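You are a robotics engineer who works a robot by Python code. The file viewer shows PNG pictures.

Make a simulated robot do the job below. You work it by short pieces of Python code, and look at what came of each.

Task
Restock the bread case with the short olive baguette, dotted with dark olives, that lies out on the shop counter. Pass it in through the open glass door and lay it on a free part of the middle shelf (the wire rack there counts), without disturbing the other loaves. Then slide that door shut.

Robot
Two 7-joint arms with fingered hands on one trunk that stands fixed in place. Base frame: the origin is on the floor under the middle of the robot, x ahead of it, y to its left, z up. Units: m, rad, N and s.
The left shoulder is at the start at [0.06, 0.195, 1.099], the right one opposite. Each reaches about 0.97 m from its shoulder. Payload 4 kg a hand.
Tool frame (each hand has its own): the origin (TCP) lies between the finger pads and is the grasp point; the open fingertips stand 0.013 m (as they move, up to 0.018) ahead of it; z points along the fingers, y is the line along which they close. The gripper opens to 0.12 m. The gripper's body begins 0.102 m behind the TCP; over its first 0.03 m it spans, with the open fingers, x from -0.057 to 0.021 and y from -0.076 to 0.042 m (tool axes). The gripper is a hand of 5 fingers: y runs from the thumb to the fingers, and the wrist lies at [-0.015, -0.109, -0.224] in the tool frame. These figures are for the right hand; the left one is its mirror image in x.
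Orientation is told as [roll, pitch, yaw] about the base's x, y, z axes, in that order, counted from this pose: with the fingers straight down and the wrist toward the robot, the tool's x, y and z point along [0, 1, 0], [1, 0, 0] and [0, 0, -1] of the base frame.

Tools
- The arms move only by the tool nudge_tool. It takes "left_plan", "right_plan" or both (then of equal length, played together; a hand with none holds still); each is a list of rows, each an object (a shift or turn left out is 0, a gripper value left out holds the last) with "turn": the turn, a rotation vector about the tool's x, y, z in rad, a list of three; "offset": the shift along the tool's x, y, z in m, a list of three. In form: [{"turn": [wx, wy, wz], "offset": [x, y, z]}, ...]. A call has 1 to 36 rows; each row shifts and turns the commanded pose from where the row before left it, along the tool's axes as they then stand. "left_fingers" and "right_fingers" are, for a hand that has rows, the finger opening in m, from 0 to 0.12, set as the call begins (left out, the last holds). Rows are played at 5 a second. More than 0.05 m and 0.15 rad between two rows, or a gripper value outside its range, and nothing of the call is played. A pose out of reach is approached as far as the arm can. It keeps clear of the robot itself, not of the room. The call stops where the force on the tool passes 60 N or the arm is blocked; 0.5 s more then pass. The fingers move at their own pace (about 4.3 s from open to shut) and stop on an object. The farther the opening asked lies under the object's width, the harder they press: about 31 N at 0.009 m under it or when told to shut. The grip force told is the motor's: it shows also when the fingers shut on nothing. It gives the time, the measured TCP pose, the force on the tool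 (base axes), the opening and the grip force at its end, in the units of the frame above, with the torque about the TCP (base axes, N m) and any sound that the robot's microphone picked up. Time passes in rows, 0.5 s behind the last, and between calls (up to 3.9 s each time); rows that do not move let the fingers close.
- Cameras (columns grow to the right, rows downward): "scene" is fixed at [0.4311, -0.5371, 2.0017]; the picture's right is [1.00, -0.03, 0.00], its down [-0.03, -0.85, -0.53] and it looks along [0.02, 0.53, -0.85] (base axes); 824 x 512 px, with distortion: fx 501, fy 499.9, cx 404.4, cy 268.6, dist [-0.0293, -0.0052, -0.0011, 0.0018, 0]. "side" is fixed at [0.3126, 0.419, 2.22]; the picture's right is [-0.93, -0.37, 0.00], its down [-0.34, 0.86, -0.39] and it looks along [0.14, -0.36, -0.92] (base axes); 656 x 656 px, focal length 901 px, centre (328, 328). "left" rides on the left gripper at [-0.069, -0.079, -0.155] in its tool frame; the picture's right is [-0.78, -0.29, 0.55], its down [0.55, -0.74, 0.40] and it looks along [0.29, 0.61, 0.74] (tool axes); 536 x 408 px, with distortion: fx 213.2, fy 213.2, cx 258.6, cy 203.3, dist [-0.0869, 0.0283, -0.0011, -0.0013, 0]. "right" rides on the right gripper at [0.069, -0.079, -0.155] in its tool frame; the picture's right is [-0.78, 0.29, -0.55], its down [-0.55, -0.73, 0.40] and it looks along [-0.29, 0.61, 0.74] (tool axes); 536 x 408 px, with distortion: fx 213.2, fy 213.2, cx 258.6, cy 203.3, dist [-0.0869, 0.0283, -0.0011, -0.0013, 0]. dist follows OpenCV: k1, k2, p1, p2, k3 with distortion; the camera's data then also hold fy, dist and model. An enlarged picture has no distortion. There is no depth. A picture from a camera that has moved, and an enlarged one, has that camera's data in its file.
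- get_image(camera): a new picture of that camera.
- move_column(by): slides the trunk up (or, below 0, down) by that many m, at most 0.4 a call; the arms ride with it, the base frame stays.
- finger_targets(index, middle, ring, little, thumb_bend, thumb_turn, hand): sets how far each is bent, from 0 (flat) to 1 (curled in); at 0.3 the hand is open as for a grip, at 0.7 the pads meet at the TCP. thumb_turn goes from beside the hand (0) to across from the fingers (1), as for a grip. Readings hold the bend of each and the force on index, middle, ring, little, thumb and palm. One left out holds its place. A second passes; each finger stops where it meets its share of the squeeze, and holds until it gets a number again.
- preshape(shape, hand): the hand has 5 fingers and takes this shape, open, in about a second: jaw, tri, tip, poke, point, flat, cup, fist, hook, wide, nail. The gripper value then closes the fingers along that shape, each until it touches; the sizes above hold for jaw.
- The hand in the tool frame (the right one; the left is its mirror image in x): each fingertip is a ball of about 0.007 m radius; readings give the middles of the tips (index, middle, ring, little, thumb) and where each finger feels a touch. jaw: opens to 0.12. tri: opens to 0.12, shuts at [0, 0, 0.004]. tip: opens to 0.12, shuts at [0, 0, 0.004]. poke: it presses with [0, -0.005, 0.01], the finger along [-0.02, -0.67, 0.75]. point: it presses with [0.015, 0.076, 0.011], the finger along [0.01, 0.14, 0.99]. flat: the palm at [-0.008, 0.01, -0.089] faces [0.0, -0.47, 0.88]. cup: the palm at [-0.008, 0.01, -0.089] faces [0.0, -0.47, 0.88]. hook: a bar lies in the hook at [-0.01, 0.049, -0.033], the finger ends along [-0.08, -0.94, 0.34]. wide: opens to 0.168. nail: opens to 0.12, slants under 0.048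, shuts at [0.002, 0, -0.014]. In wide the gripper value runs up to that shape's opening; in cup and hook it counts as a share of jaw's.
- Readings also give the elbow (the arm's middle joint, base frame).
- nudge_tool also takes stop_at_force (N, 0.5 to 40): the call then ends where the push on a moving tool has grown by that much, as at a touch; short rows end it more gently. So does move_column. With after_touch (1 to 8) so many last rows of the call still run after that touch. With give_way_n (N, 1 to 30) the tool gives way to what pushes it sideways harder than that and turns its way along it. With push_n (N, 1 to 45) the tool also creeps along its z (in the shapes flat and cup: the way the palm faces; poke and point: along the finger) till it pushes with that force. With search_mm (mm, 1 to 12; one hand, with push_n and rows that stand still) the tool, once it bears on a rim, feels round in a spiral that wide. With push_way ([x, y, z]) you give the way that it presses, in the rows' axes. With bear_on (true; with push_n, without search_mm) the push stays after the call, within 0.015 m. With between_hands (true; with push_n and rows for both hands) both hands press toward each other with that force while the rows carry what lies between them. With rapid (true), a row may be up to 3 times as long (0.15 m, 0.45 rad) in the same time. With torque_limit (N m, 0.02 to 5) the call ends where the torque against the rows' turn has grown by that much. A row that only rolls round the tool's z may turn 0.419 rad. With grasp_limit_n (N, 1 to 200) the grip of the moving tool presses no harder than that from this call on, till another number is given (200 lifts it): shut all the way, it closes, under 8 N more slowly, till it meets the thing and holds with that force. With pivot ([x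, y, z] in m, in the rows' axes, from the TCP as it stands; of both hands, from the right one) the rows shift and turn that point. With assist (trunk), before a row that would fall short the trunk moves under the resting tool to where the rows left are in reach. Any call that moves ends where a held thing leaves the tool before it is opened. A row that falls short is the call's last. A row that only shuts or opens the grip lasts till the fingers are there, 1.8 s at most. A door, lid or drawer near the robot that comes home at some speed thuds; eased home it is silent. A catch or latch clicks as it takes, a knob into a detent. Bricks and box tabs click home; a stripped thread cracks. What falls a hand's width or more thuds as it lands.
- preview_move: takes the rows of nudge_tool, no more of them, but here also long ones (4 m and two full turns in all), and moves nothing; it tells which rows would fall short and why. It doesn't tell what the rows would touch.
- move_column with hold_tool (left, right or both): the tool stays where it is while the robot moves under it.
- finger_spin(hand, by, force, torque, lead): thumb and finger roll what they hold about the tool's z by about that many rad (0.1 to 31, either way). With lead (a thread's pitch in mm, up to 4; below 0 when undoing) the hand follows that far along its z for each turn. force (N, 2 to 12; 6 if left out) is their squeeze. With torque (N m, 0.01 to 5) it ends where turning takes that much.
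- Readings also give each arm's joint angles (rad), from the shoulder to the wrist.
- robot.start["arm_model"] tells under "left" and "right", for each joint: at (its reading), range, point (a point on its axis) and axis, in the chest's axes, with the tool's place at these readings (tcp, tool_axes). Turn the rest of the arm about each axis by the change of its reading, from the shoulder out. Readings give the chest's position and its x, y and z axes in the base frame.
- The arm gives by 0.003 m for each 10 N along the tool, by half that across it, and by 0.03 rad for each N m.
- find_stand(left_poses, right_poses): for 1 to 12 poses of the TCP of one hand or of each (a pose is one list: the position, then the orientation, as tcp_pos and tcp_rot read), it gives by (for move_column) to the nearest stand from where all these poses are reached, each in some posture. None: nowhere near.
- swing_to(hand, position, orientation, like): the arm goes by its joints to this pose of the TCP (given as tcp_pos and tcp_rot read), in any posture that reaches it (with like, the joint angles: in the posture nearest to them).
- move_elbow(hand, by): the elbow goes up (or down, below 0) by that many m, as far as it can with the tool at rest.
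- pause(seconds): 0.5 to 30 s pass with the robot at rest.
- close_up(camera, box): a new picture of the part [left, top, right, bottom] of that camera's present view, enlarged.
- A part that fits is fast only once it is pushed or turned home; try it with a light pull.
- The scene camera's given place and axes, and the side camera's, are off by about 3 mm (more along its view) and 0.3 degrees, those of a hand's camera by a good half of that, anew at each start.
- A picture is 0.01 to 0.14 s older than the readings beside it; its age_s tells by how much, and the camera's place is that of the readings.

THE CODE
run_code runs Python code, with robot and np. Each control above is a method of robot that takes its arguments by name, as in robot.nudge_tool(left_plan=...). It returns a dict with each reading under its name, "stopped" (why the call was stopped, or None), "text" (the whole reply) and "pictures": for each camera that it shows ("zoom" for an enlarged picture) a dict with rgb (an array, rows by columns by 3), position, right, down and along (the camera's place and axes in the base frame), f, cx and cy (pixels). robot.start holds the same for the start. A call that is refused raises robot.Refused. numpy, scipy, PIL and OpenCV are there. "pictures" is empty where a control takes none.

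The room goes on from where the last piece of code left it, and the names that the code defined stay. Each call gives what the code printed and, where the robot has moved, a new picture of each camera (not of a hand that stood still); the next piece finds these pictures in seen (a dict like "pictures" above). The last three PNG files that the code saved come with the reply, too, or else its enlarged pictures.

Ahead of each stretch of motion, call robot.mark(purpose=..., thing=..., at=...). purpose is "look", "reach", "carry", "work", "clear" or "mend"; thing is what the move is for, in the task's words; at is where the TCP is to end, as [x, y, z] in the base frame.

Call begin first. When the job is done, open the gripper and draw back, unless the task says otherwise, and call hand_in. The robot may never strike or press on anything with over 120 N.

Request:
begin()

```text
The code runs in /workdir/runs/start0.
time: 0.0
left_tcp_pos: [0.4353, 0.2246, 1.3183]
left_tcp_rot: [-0.002, -0.001, 0.001]
left_ft_force: [1.1, 0.0, 0.7]
left_ft_torque: [0.02, 0.05, -0.01]
left_grip_width: 0.1197
left_finger_force: 0.0
left_shape: jaw
left_bend: [0.3, 0.3, 0.3, 0.3, 0.3, 0.97]
left_finger forces: [0.0, 0.0, 0.0, 0.1, 0.1, 0.1]
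left_fingertips: [[-0.0056, 0.067, 0.0053], [0.0111, 0.0668, 0.0052], [0.0284, 0.0678, 0.0002], [0.0432, 0.0696, -0.0183], [0.0004, -0.0672, 0.0021]]
left_joint angles: [-0.063, -0.309, 0.38, 1.824, -0.466, 1.152, 0.429]
left_elbow: [-0.0147, 0.3039, 1.4285]
right_tcp_pos: [0.4039, -0.0908, 1.3597]
right_tcp_rot: [0.002, 0.0, 0.0]
right_ft_force: [-0.8, 0.6, -0.2]
right_ft_torque: [-0.01, 0.02, 0.0]
right_grip_width: 0.1197
right_finger_force: 0.0
right_shape: jaw
right_bend: [0.3, 0.3, 0.3, 0.3, 0.3, 0.97]
right_finger forces: [0.0, 0.0, 0.0, 0.0, 0.0, 0.0]
right_fingertips: [[0.0056, 0.0671, 0.0053], [-0.0109, 0.0672, 0.0054], [-0.0282, 0.0674, -0.0007], [-0.0424, 0.068, -0.0165], [0.0005, -0.0665, 0.0021]]
right_joint angles: [-0.407, -0.162, 0.476, 1.738, -0.634, 1.377, 0.838]
right_elbow: [0.0323, -0.3124, 1.4327]
trunk travel left (down, up): [-0.521, 0.069]
chest position: [-0.0006, 0.0009, 1.0985]
chest axes: [[1.0, 0.0, -0.0005], [0.0, 1.0, -0.0002], [0.0005, 0.0002, 1.0]]
at 0 s; pictures: scene, right, left, side
```

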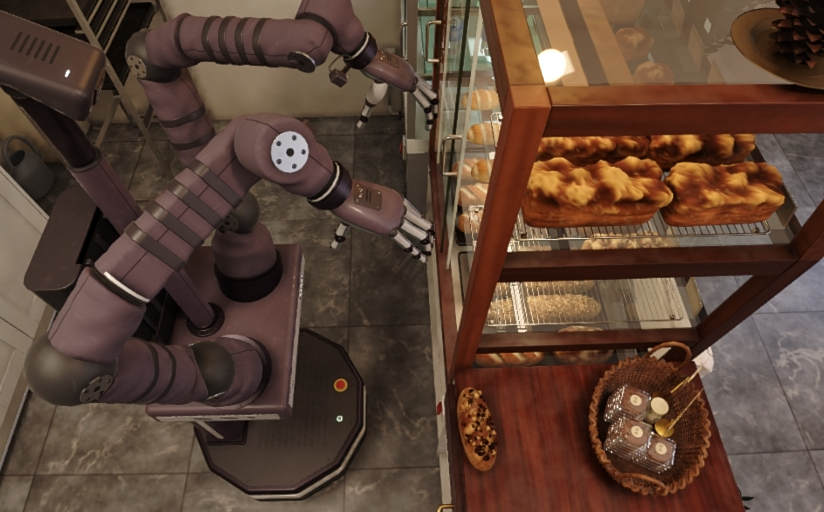

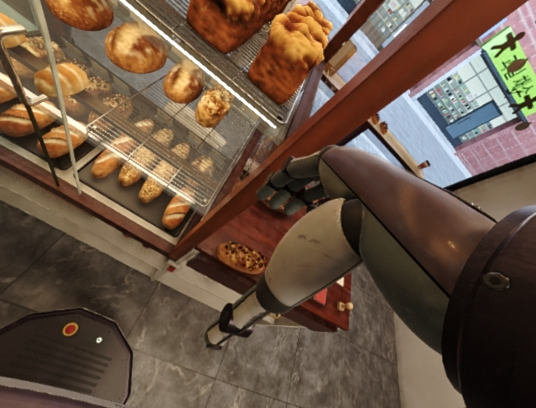

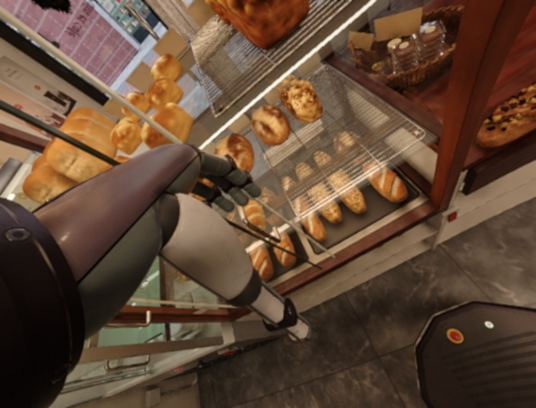

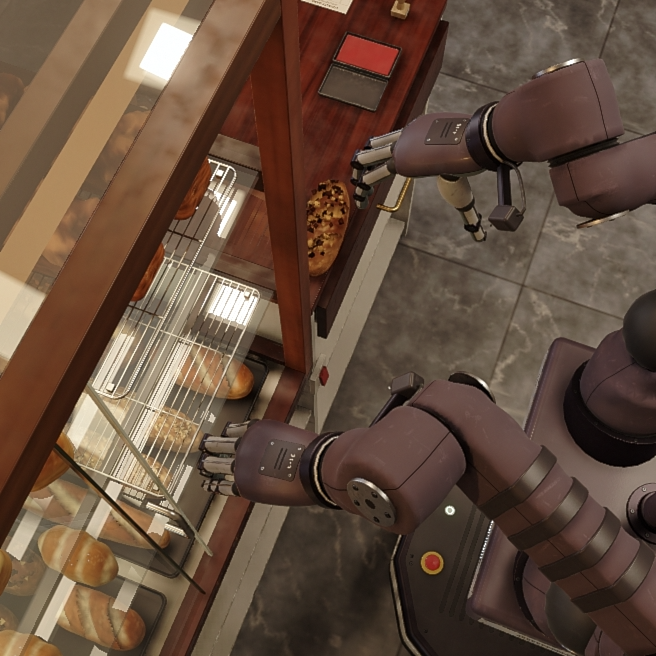

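```python
import numpy as np, json
from PIL import Image
print(robot.start.keys())
for k,v in robot.start['pictures'].items():
    print(k,{a:(b if a!='rgb' else b.shape) for a,b in v.items()})
print(robot.start['arm_model'])
def save(p,name,scale=1):
    im=Image.fromarray(np.asarray(p['rgb']).astype(np.uint8))
    if scale!=1: im=im.resize((int(im.width*scale),int(im.height*scale)),Image.LANCZOS)
    im.save(name)
S=robot.start['pictures']
save(S['scene'],'a.png',2);save(S['right'],'b.png',2.5);save(S['left'],'c.png',2.5)
```

```text
dict_keys(['stopped', 'text', 'time', 'left_tcp_pos', 'left_tcp_rot', 'left_ft_force', 'left_ft_torque', 'left_grip_width', 'left_finger_force', 'left_shape', 'left_bend', 'left_finger forces', 'left_fingertips', 'left_joint angles', 'left_elbow', 'right_tcp_pos', 'right_tcp_rot', 'right_ft_force', 'right_ft_torque', 'right_grip_width', 'right_finger_force', 'right_shape', 'right_bend', 'right_finger forces', 'right_fingertips', 'right_joint angles', 'right_elbow', 'trunk travel left (down, up)', 'chest position', 'chest axes', 'pictures', 'arm_model'])
scene {'position': array([ 0.4311, -0.5371,  2.0017]), 'right': array([ 0.9995, -0.0304,  0.    ]), 'down': array([-0.0257, -0.8469, -0.5311]), 'along': array([ 0.0161,  0.5308, -0.8473]), 'f': 501.0, 'cx': 404.4, 'cy': 268.6, 'fy': 499.9, 'dist': array([-0.0293, -0.0052, -0.0011,  0.0018,  0.    ]), 'model': 'radial', 'age_s': 0.026, 'rgb': (512, 824, 3)}
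right {'position': array([ 0.3246, -0.0215,  1.5149]), 'right': array([ 0.2912, -0.784 ,  0.5483]), 'down': array([-0.7346, -0.5503, -0.3968]), 'along': array([ 0.6127, -0.2873, -0.7362]), 'f': 213.2, 'cx': 258.6, 'cy': 203.3, 'fy': 213.2, 'dist': array([-0.0869,  0.0283, -0.0011, -0.0013,  0.    ]), 'model': 'radial', 'age_s': 0.029, 'rgb': (408, 536, 3)}
left {'position': array([0.3563, 0.1539, 1.4725]), 'right': array([-0.2915, -0.7845, -0.5473]), 'down': array([-0.7339,  0.5504, -0.3981]), 'along': array([ 0.6136,  0.2856, -0.7362]), 'f': 213.2, 'cx': 258.6, 'cy': 203.3, 'fy': 213.2, 'dist': array([-0.0869,  0.0283, -0.0011, -0.0013,  0.    ]), 'model': 'radial', 'age_s': 0.035, 'rgb': (408, 536, 3)}
side {'position': array([0.3126, 0.419 , 2.22  ]), 'right': array([-0.9306, -0.3659,  0.    ]), 'down': array([-0.3368,  0.8565, -0.3912]), 'along': array([ 0.1431, -0.364 , -0.9203]), 'f': 901.2, 'cx': 328.0, 'cy': 328.0, 'age_s': 0.044, 'rgb': (656, 656, 3)}
{'left': {'at': [-0.06336, -0.30857, 0.38031, 1.82387, -0.46635, 1.15262, 0.42953], 'range': [[-2.25147, 2.25147], [-1.46608, 2.05949], [-2.56563, 2.56563], [0.03491, 2.56563], [-2.86234, 2.86234], [-2.00713, 2.00713], [-3.00197, 3.00197]], 'point': [[0.0595, 0.1375, -0.1558], [0.0595, 0.1944, 0.0004], [0.0274, 0.2308, 0.0942], [-0.0151, 0.3044, 0.3288], [0.0847, 0.271, 0.385], [0.3246, 0.2384, 0.4436], [0.3667, 0.2384, 0.3877]], 'axis': [[-0.0005, 0.3427, 0.9395], [0.0635, 0.9376, -0.342], [0.3036, -0.3446, -0.8883], [0.4119, 0.8881, -0.2038], [-0.9078, 0.3807, -0.176], [0.3325, 0.9091, 0.251], [-0.6022, -0.0002, 0.7983]], 'slides': [False, False, False, False, False, False, False], 'tcp': [0.4333, 0.2234, 0.22], 'tool_axes': [[0.0001, 1.0, 0.0003], [1.0, -0.0001, 0.0005], [0.0005, 0.0003, -1.0]]}, 'right': {'at':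 [-0.40719, -0.16266, 0.47595, 1.738, -0.63286, 1.37794, 0.83723], 'range': [[-2.25147, 2.25147], [-1.46608, 2.05949], [-2.56563, 2.56563], [0.03491, 2.56563], [-2.86234, 2.86234], [-2.00713, 2.00713], [-3.00197, 3.00197]], 'point': [[0.0595, -0.1378, -0.1558], [0.0595, -0.1949, 0.0003], [0.0437, -0.237, 0.0959], [0.0304, -0.31, 0.3341], [0.1012, -0.2381, 0.3977], [0.2936, -0.1062, 0.4852], [0.3357, -0.1062, 0.4293]], 'axis': [[0.0005, 0.3431, -0.9393], [-0.3962, 0.8625, 0.3148], [-0.1492, -0.3988, 0.9048], [-0.7672, 0.624, 0.1485], [0.6399, 0.729, 0.243], [-0.593, 0.6696, -0.4472], [0.6023, 0.0002, -0.7983]], 'slides': [False, False, False, False, False, False, False], 'tcp': [0.4023, -0.0912, 0.2615], 'tool_axes': [[-0.0001, 1.0, 0.0002], [1.0, 0.0001, 0.0006], [0.0006, 0.0002, -1.0]]}}
at 0 s; pictures: a.png, b.png, c.png
```

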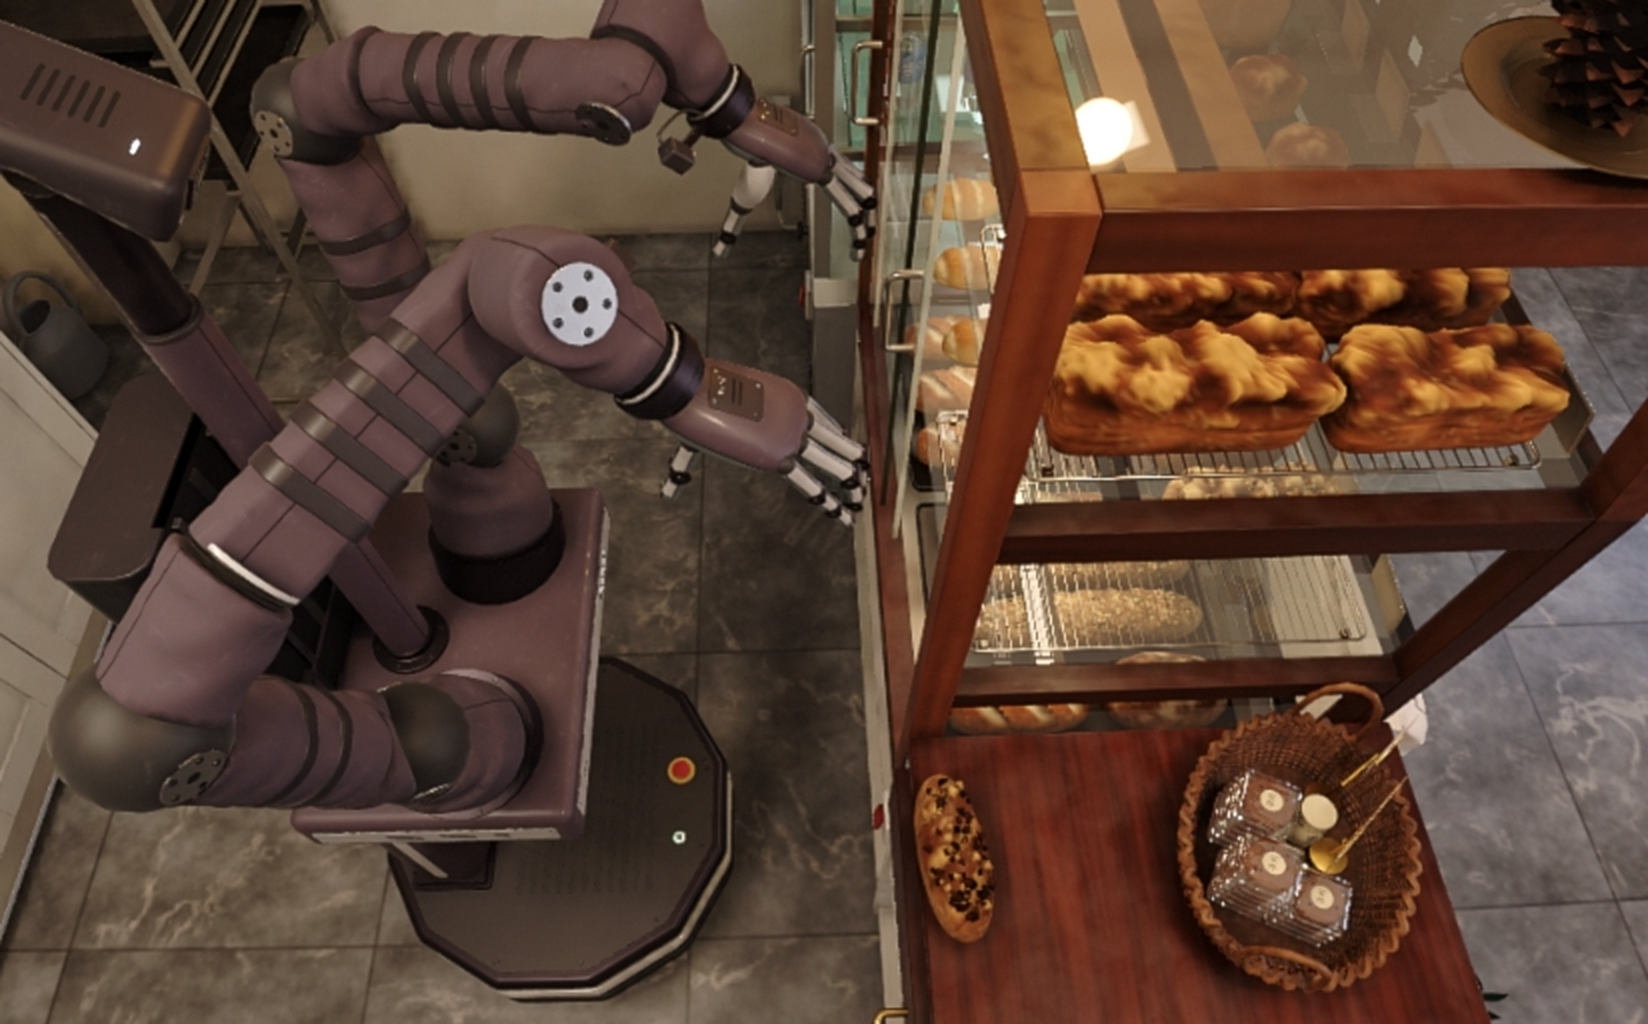

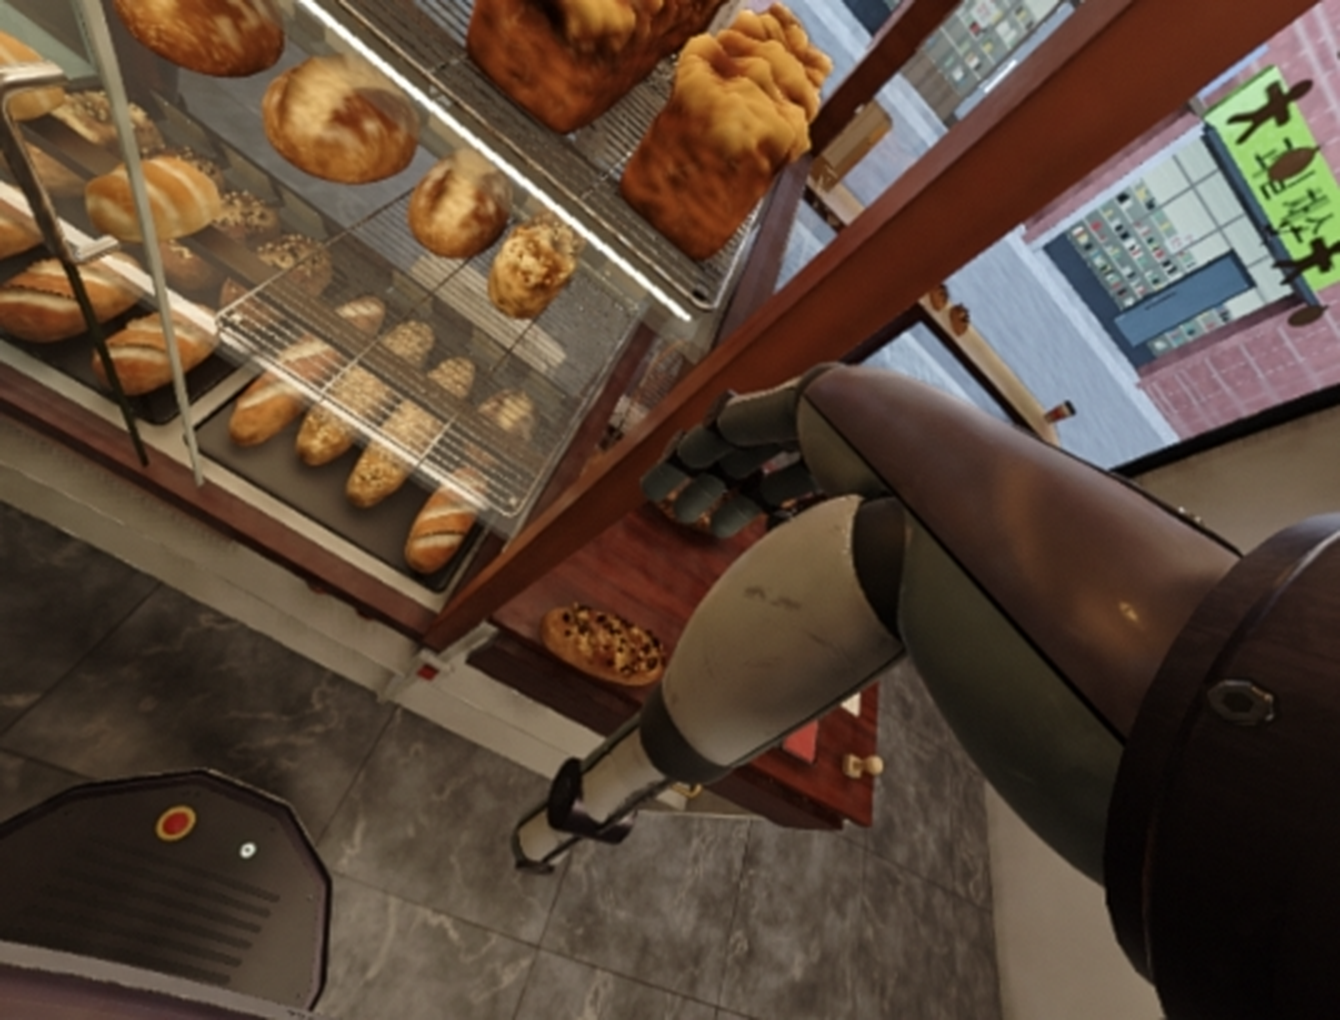

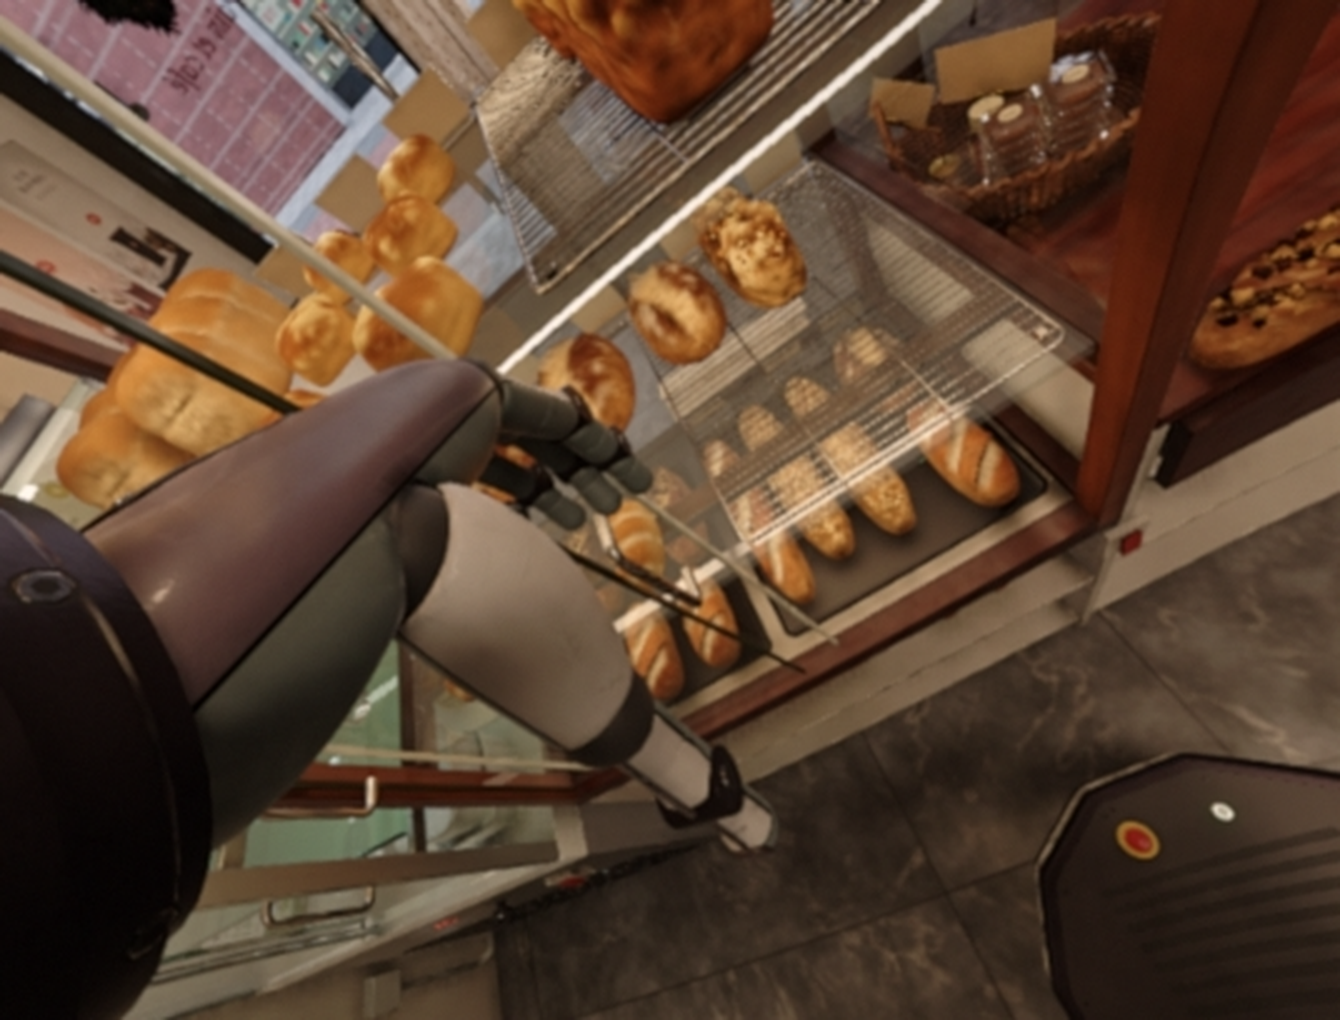

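```python
Z={}
def zoom(cam,box,name):
    r=robot.close_up(camera=cam,box=box)
    p=r['pictures']['zoom']; Z[name]=p
    save(p,name+'.png')
    print(name,{a:(b if a!='rgb' else b.shape) for a,b in p.items()})
    return p
zoom('scene',[420,360,540,490],'s_bag')
zoom('side',[270,160,400,290],'d_bag')
zoom('scene',[400,0,520,290],'s_door')
```

```text
s_bag {'position': array([ 0.4311, -0.5371,  2.0017]), 'right': array([ 0.9995, -0.0304,  0.    ]), 'down': array([-0.0257, -0.8469, -0.5311]), 'along': array([ 0.0161,  0.5308, -0.8473]), 'f': 1937.0, 'cx': 117.8, 'cy': -354.9, 'age_s': 0.026, 'rgb': (511, 824, 3)}
d_bag {'position': array([0.3126, 0.419 , 2.22  ]), 'right': array([-0.9306, -0.3659,  0.    ]), 'down': array([-0.3368,  0.8565, -0.3912]), 'along': array([ 0.1431, -0.364 , -0.9203]), 'f': 4547.5, 'cx': 292.7, 'cy': 847.8, 'age_s': 0.044, 'rgb': (656, 656, 3)}
s_door {'position': array([ 0.4311, -0.5371,  2.0017]), 'right': array([ 0.9995, -0.0304,  0.    ]), 'down': array([-0.0257, -0.8469, -0.5311]), 'along': array([ 0.0161,  0.5308, -0.8473]), 'f': 874.0, 'cx': 314.6, 'cy': 473.4, 'age_s': 0.026, 'rgb': (511, 824, 3)}
at 0 s; pictures: s_bag.png, d_bag.png, s_door.png
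```

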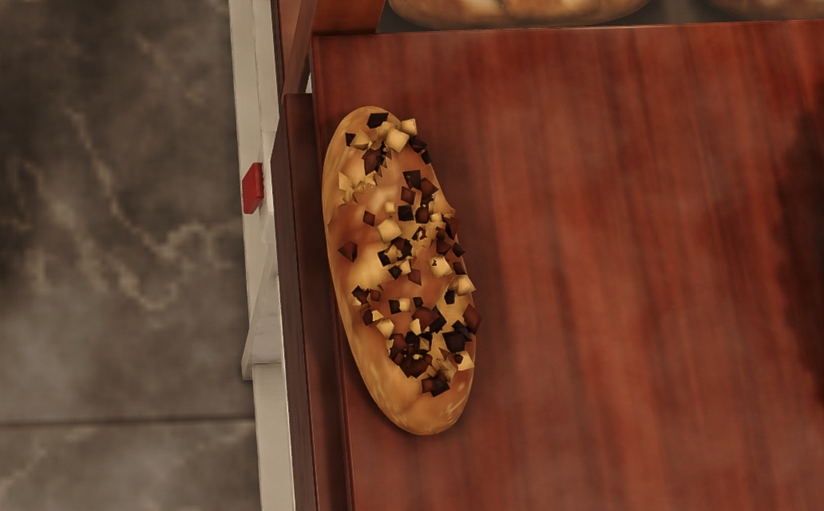

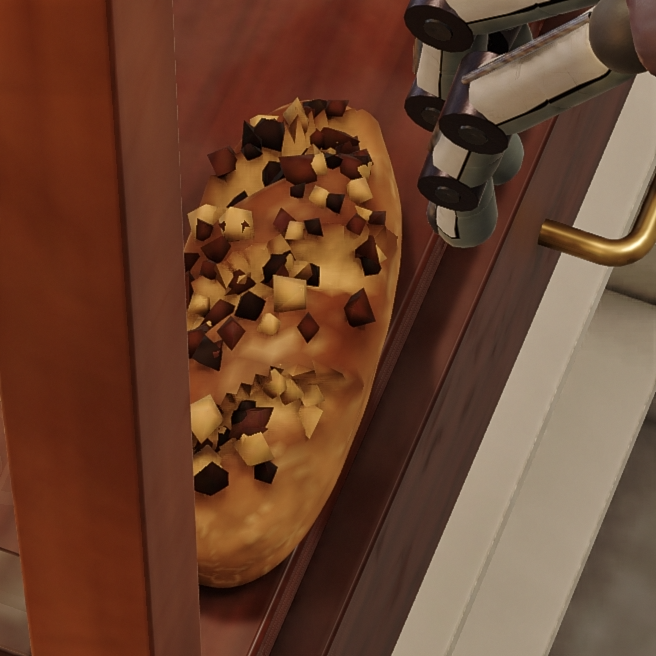

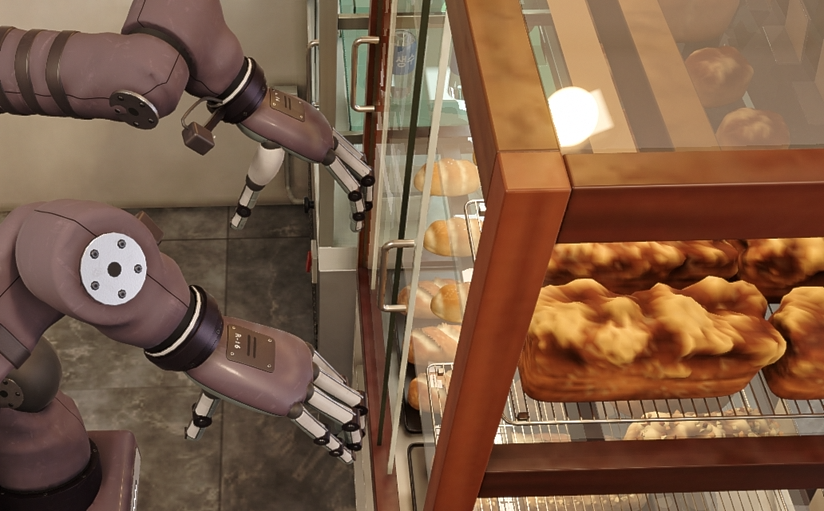

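```python
zoom('scene',[420,115,500,195],'s_h')
zoom('right',[0,0,140,200],'r_h')
zoom('left',[200,170,360,290],'l_h')
```

```text
s_h {'position': array([ 0.4311, -0.5371,  2.0017]), 'right': array([ 0.9995, -0.0304,  0.    ]), 'down': array([-0.0257, -0.8469, -0.5311]), 'along': array([ 0.0161,  0.5308, -0.8473]), 'f': 3177.9, 'cx': 59.0, 'cy': 978.6, 'age_s': 0.026, 'rgb': (511, 824, 3)}
r_h {'position': array([ 0.3246, -0.0215,  1.5149]), 'right': array([ 0.2912, -0.784 ,  0.5483]), 'down': array([-0.7346, -0.5503, -0.3968]), 'along': array([ 0.6127, -0.2873, -0.7362]), 'f': 408.3, 'cx': 573.3, 'cy': 414.3, 'age_s': 0.029, 'rgb': (408, 536, 3)}
l_h {'position': array([0.3563, 0.1539, 1.4725]), 'right': array([-0.2915, -0.7845, -0.5473]), 'down': array([-0.7339,  0.5504, -0.3981]), 'along': array([ 0.6136,  0.2856, -0.7362]), 'f': 693.5, 'cx': 194.1, 'cy': 113.2, 'age_s': 0.035, 'rgb': (408, 536, 3)}
at 0 s; pictures: s_h.png, r_h.png, l_h.png
```

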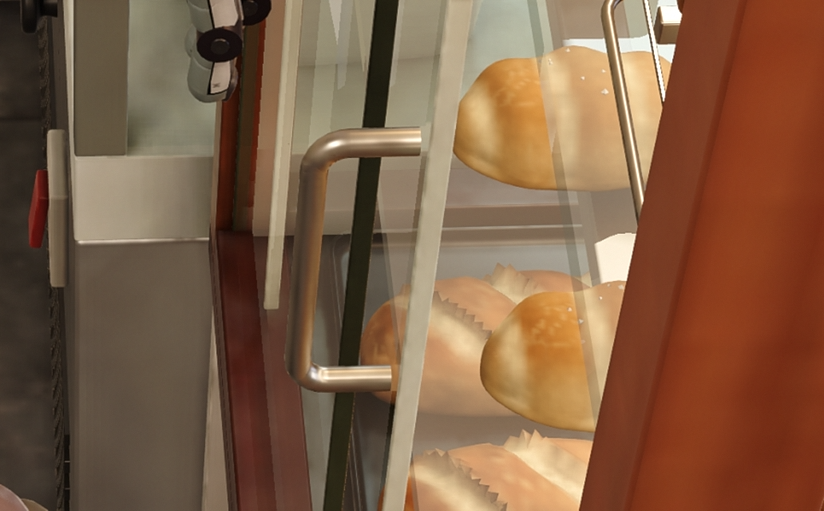

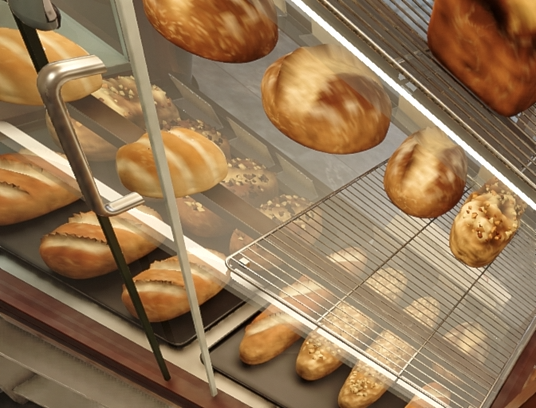

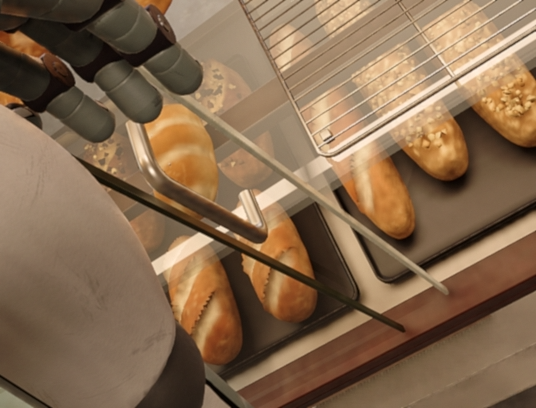

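```python
zoom('side',[40,220,340,620],'d_rack')
zoom('right',[60,20,320,270],'r_rack')
zoom('left',[230,30,480,270],'l_rack')
```

```text
d_rack {'position': array([0.3126, 0.419 , 2.22  ]), 'right': array([-0.9306, -0.3659,  0.    ]), 'down': array([-0.3368,  0.8565, -0.3912]), 'along': array([ 0.1431, -0.364 , -0.9203]), 'f': 1477.9, 'cx': 537.9, 'cy': 177.1, 'age_s': 0.044, 'rgb': (656, 656, 3)}
r_rack {'position': array([ 0.3246, -0.0215,  1.5149]), 'right': array([ 0.2912, -0.784 ,  0.5483]), 'down': array([-0.7346, -0.5503, -0.3968]), 'along': array([ 0.6127, -0.2873, -0.7362]), 'f': 327.7, 'cx': 379.7, 'cy': 298.8, 'age_s': 0.029, 'rgb': (408, 536, 3)}
l_rack {'position': array([0.3563, 0.1539, 1.4725]), 'right': array([-0.2915, -0.7845, -0.5473]), 'down': array([-0.7339,  0.5504, -0.3981]), 'along': array([ 0.6136,  0.2856, -0.7362]), 'f': 339.7, 'cx': 101.8, 'cy': 293.6, 'age_s': 0.035, 'rgb': (408, 536, 3)}
at 0 s; pictures: d_rack.png, r_rack.png, l_rack.png
```

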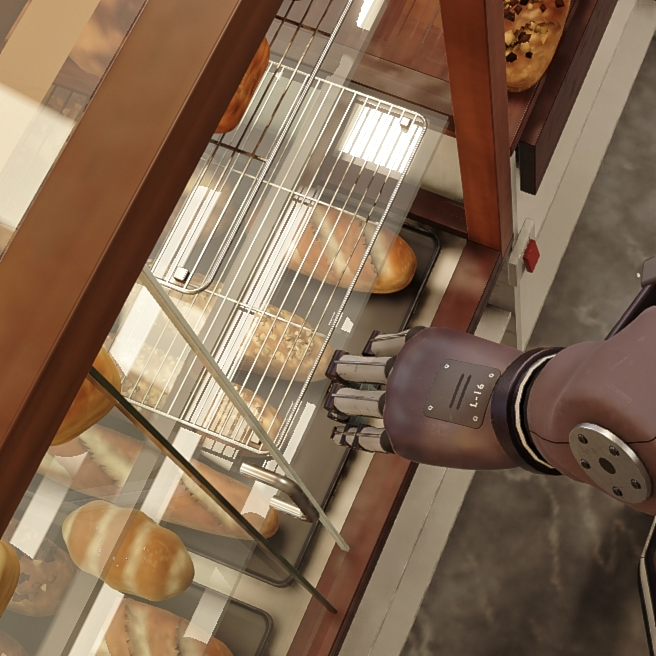

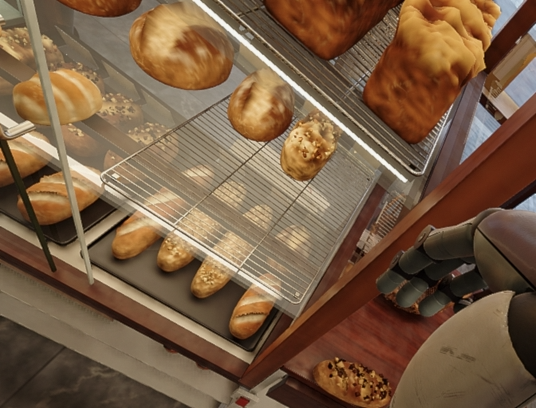

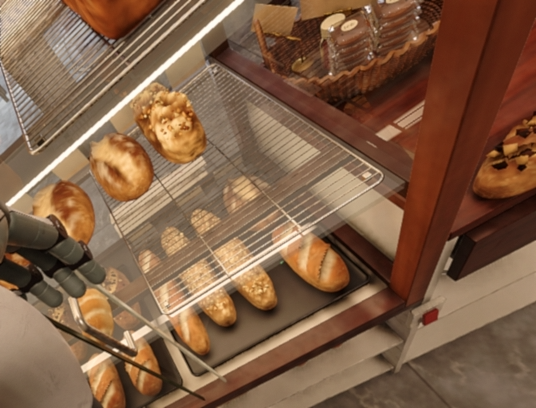

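```python
import cv2
np.set_printoptions(precision=4,suppress=True,linewidth=160)
for k in S: Z[k]=S[k]
def K(p): return np.array([[p['f'],0,p['cx']],[0,p.get('fy',p['f']),p['cy']],[0,0,1.]])
def P_(p): return Z[p] if isinstance(p,str) else p
def ray(p,u,v):
    p=P_(p)
    if 'dist' in p and p['dist'] is not None:
        x,y=cv2.undistortPointsIter(np.array([[[u,v]]],float),K(p),np.array(p['dist'],float),None,None,(3,50,1e-9))[0,0]
    else:
        x=(u-p['cx'])/p['f'];y=(v-p['cy'])/p.get('fy',p['f'])
    d=x*np.array(p['right'])+y*np.array(p['down'])+np.array(p['along'])
    return np.array(p['position']),d/np.linalg.norm(d)
def proj(p,X):
    p=P_(p);X=np.atleast_2d(np.array(X,float))
    R=np.array([p['right'],p['down'],p['along']]);c=(X-np.array(p['position']))@R.T
    d=np.array(p['dist'],float) if 'dist' in p and p['dist'] is not None else np.zeros(5)
    return cv2.projectPoints(c,np.zeros(3),np.zeros(3),K(p),d)[0][:,0]
def tri(*obs):
    A=np.zeros((3,3));b=np.zeros(3);rs=[]
    for p,u,v in obs:
        o,d=ray(p,u,v);M=np.eye(3)-np.outer(d,d);A+=M;b+=M@o;rs.append((o,M))
    X=np.linalg.solve(A,b)
    return X,np.array([np.linalg.norm(M@(X-o)) for o,M in rs])
def onp(p,u,v,ax,val):
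    o,d=ray(p,u,v);return o+d*(val-o[ax])/d[ax]
print('bag cube A',tri(('s_bag',388,230),('d_bag',290,293)))
print('bag olive B',tri(('s_bag',348,251),('d_bag',359,308)))
print('bag olive C',tri(('s_bag',377,120),('d_bag',210,478)))
print('bag olive D',tri(('s_bag',434,385),('d_bag',327,107)))
print('rack FL foot',tri(('r_h',244,262),('l_h',326,135),('d_rack',256,438)))
print('rack FR foot',tri(('r_rack',297,294),('l_rack',368,175),('d_rack',405,122)))
print('rack BR',tri(('r_rack',378,172),('l_rack',213,64),('scene',682,320)))
print('door bottom',tri(('r_h',214,394),('l_h',446,292),('d_rack',346,549),('s_door',390,474)))
print('other door bottom',tri(('r_h',167,379),('l_h',403,330),('d_rack',334,611),('s_door',379,445)))
print('handle top root',tri(('s_h',420,141),('r_h',101,64),('d_rack',243,470)))
print('handle bot root',tri(('s_h',390,377),('r_h',141,198),('l_h',245,192),('d_rack',273,503)))
print('handle top corner',tri(('s_h',320,150),('r_h',50,76)))
print('handle bot corner',tri(('s_h',302,373),('r_h',103,209),('l_h',257,234)))
print('post bottom',tri(('r_rack',243,383),('l_rack',392,289),('d_rack',467,240)))
print('top rack FL foot',tri(('left',218,107),('d_rack',181,274)))
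```

```text
bag cube A (array([ 0.5817, -0.2573,  0.9598]), array([0.0022, 0.0022]))
bag olive B (array([ 0.5608, -0.2653,  0.9504]), array([0.0019, 0.0019]))
bag olive C (array([ 0.5836, -0.193 ,  0.9466]), array([0.0024, 0.0024]))
bag olive D (array([ 0.599 , -0.334 ,  0.9461]), array([0.0024, 0.0024]))
rack FL foot (array([0.6337, 0.2403, 1.0236]), array([0.0015, 0.0068, 0.0075]))
rack FR foot (array([ 0.6278, -0.0637,  1.0346]), array([0.0028, 0.0044, 0.0071]))
rack BR (array([ 1.0444, -0.0794,  1.0375]), array([0.0057, 0.0031, 0.0033]))
door bottom (array([0.5853, 0.2646, 0.7128]), array([0.0024, 0.0076, 0.0089, 0.0014]))
other door bottom (array([0.5707, 0.3239, 0.7146]), array([0.002 , 0.0079, 0.0085, 0.0013]))
handle top root (array([0.5814, 0.2949, 1.2172]), array([0.001 , 0.0048, 0.0056]))
handle bot root (array([0.5817, 0.2911, 1.1008]), array([0.0013, 0.0023, 0.0074, 0.0091]))
handle top corner (array([0.5461, 0.2847, 1.2246]), array([0.0004, 0.0004]))
handle bot corner (array([0.547 , 0.2836, 1.115 ]), array([0.0006, 0.0011, 0.0012]))
post bottom (array([ 0.5954, -0.106 ,  0.6498]), array([0.0246, 0.0186, 0.0095]))
top rack FL foot (array([0.6345, 0.2105, 1.3463]), array([0.006, 0.006]))
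at 0 s; pictures: none, as the robot has not moved
```

```python
from PIL import ImageDraw
CUR=dict(S)
def zat(cam,X,half,name,sv=False):
    u,v=proj(CUR[cam],X)[0]; H,W=CUR[cam]['rgb'].shape[:2]
    hw=half*W/H
    u=min(max(u,hw),W-hw); v=min(max(v,half),H-half)
    r=robot.close_up(camera=cam,box=[int(u-hw),int(v-half),int(u+hw),int(v+half)])
    p=r['pictures']['zoom'];Z[name]=p
    if sv: save(p,name+'.png')
    return p
def show(name,scale=1.0,pts=None,lines=None,out=None):
    p=Z[name];im=Image.fromarray(np.asarray(p['rgb']).astype(np.uint8))
    im=im.resize((int(im.width*scale),int(im.height*scale)),Image.LANCZOS);d=ImageDraw.Draw(im)
    if pts is not None:
        for i,(u,v) in enumerate((proj(p,pts)+.5)*scale-.5):
            d.ellipse([u-3,v-3,u+3,v+3],outline=(0,255,0));d.text((u+5,v),str(i),fill=(0,255,255))
    if lines is not None:
        for a,b in lines:
            q=(proj(p,np.linspace(a,b,30))+.5)*scale-.5
            d.line([tuple(x) for x in q],fill=(0,255,0),width=1)
    im.save(out or name+'.png')
zat('right',[0.58,-0.11,0.78],45,'r_post');show('r_post',2)
zat('left',[0.58,-0.11,0.85],55,'l_post');show('l_post',2)
zat('side',[0.58,-0.11,0.82],70,'d_post');show('d_post',2)
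```

```text
at 0 s; pictures: r_post.png, l_post.png, d_post.png
```

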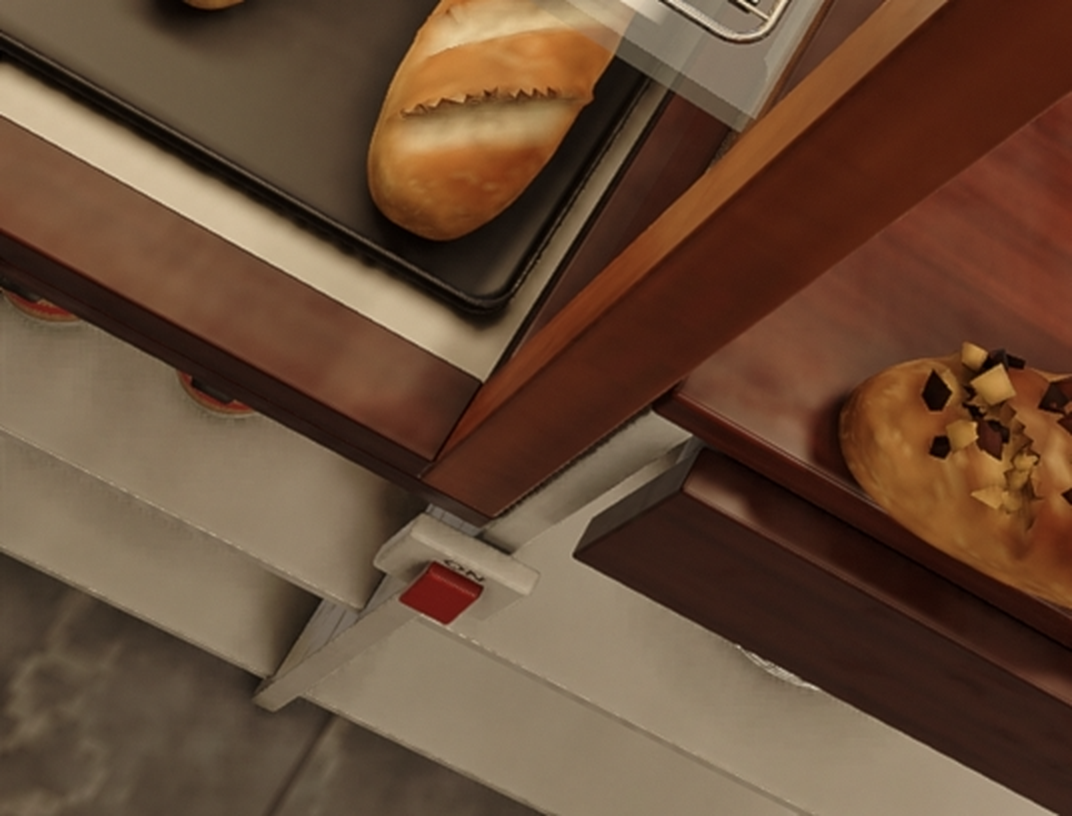

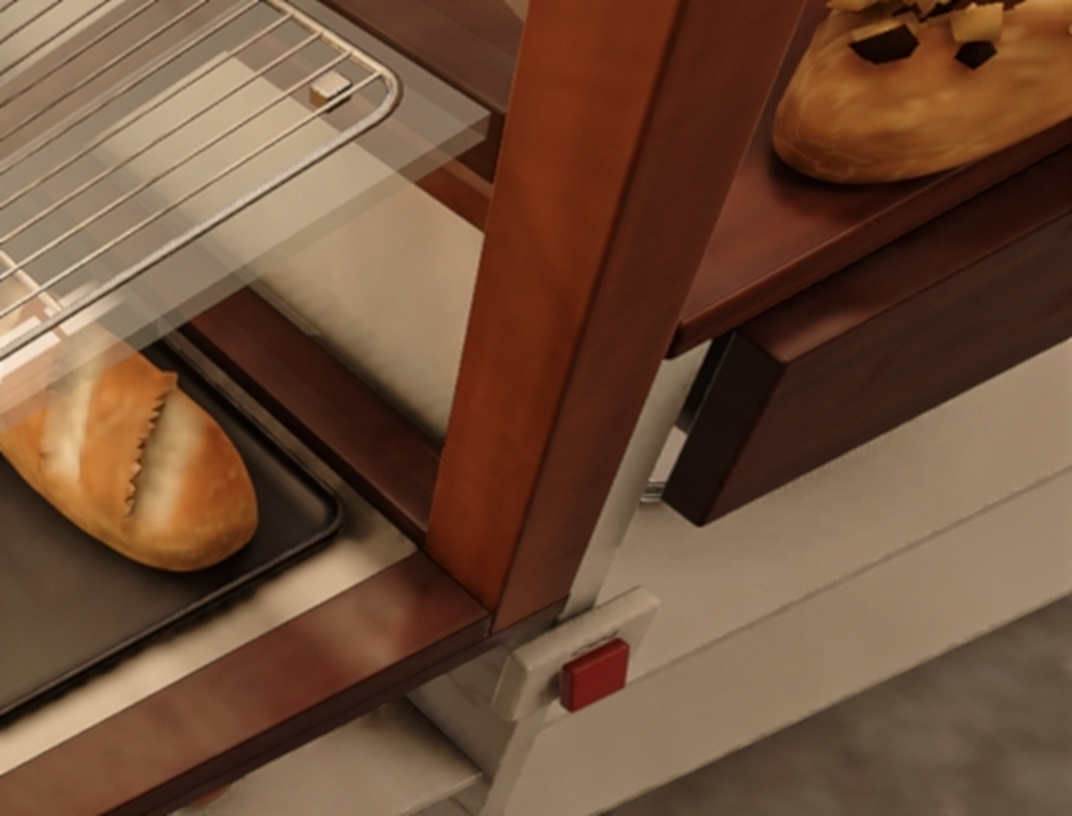

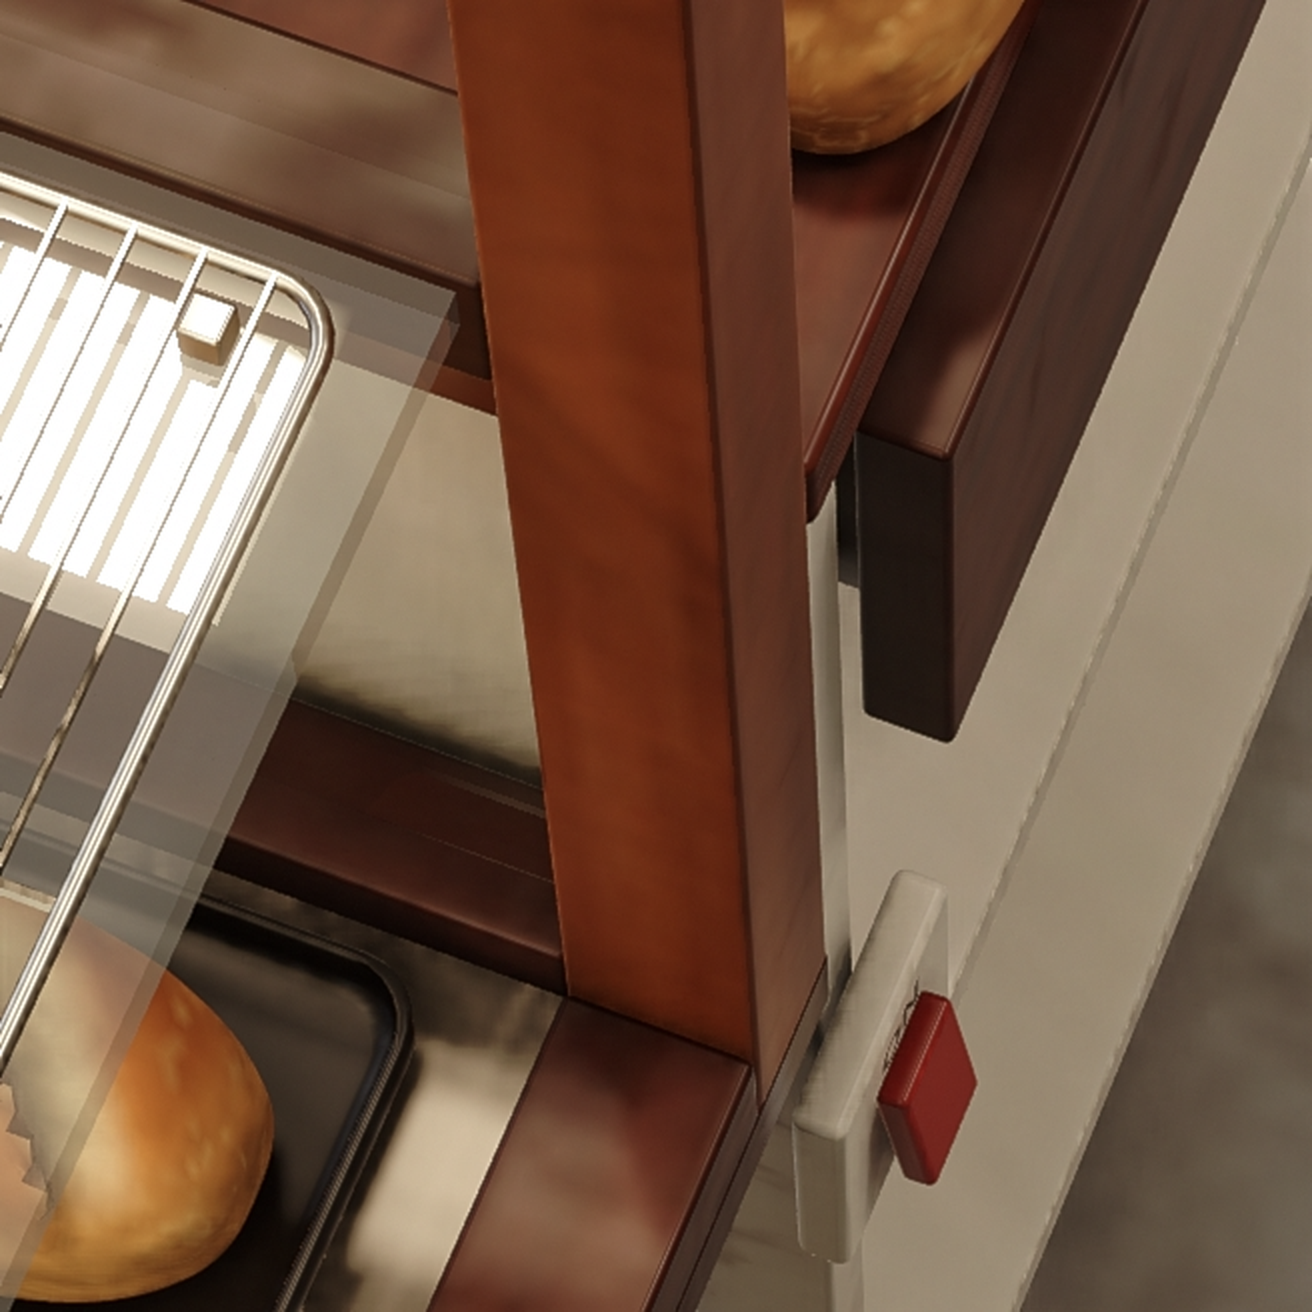

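```python
def h(n,u,v,s=2): return (n,(u+.5)/s-.5,(v+.5)/s-.5)
OBS={}
OBS['sill_in']=[h('r_post',483,382),h('l_post',421,549),h('d_post',567,994)]
OBS['sill_out']=[h('r_post',434,461),h('l_post',490,614),h('d_post',750,1066)]
OBS['drawer_top']=[h('r_post',684,490),h('l_post',782,364),h('d_post',948,457)]
OBS['drawer_bot']=[h('r_post',574,556),h('l_post',701,526),h('d_post',951,742)]
OBS['counter_corner']=[h('r_post',672,393),h('l_post',682,325),h('d_post',812,470),('s_bag',314,37)]
OBS['glass_corner']=[h('r_post',755,118),h('l_post',490,113),h('d_post',455,292)]
OBS['foot_FR']=[h('l_post',330,84),h('d_post',207,317)]
OBS['oliveC']=[('s_bag',377,120),('d_bag',210,478),h('r_post',936,390),h('l_post',885,43)]
OBS['oliveE']=[('s_bag',350,139),('d_bag',265,472),h('r_post',939,446),h('l_post',976,54)]
OBS['door_bot']=[('r_h',214,394),('l_h',446,292),('d_rack',346,549),('s_door',390,474)]
OBS['odoor_bot']=[('r_h',167,379),('l_h',403,330),('d_rack',334,611),('s_door',379,445)]
OBS['h_top']=[('s_h',420,141),('r_h',101,64),('d_rack',243,470)]
OBS['h_bot']=[('s_h',390,377),('r_h',141,198),('l_h',245,192),('d_rack',273,503)]
OBS['foot_FL']=[('r_h',244,262),('l_h',326,135),('d_rack',256,438)]
OBS['cubeA']=[('s_bag',388,230),('d_bag',290,293)]
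OBS['oliveB']=[('s_bag',348,251),('d_bag',359,308)]
for k,o in OBS.items(): print(k,*tri(*o))
zat('right',[0.62,-0.05,1.32],50,'r_top');show('r_top',2)
zat('left',[0.62,0.18,1.32],60,'l_top');show('l_top',2)
zat('right',[0.585,-0.27,0.93],34,'r_bag');show('r_bag',2)
```

```text
sill_in [ 0.5936 -0.0857  0.7204] [0.002  0.0064 0.0081]
sill_out [ 0.5571 -0.0863  0.716 ] [0.0021 0.0062 0.0083]
drawer_top [ 0.5394 -0.1474  0.8824] [0.0033 0.0044 0.0069]
drawer_bot [ 0.5391 -0.1472  0.7559] [0.0028 0.0058 0.0082]
counter_corner [ 0.5581 -0.1268  0.9052] [0.0004 0.0057 0.0077 0.002 ]
glass_corner [ 0.5964 -0.0856  1.0256] [0.003  0.0038 0.0065]
foot_FR [ 0.6209 -0.0546  1.0516] [0.0042 0.0042]
oliveC [ 0.5834 -0.1947  0.957 ] [0.0017 0.0071 0.0009 0.005 ]
oliveE [ 0.568  -0.2042  0.9547] [0.0016 0.0069 0.0009 0.0049]
door_bot [0.5853 0.2646 0.7128] [0.0024 0.0076 0.0089 0.0014]
odoor_bot [0.5707 0.3239 0.7146] [0.002  0.0079 0.0085 0.0013]
h_top [0.5814 0.2949 1.2172] [0.001  0.0048 0.0056]
h_bot [0.5817 0.2911 1.1008] [0.0013 0.0023 0.0074 0.0091]
foot_FL [0.6337 0.2403 1.0236] [0.0015 0.0068 0.0075]
cubeA [ 0.5817 -0.2573  0.9598] [0.0022 0.0022]
oliveB [ 0.5608 -0.2653  0.9504] [0.0019 0.0019]
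at 0 s; pictures: r_top.png, l_top.png, r_bag.png
```

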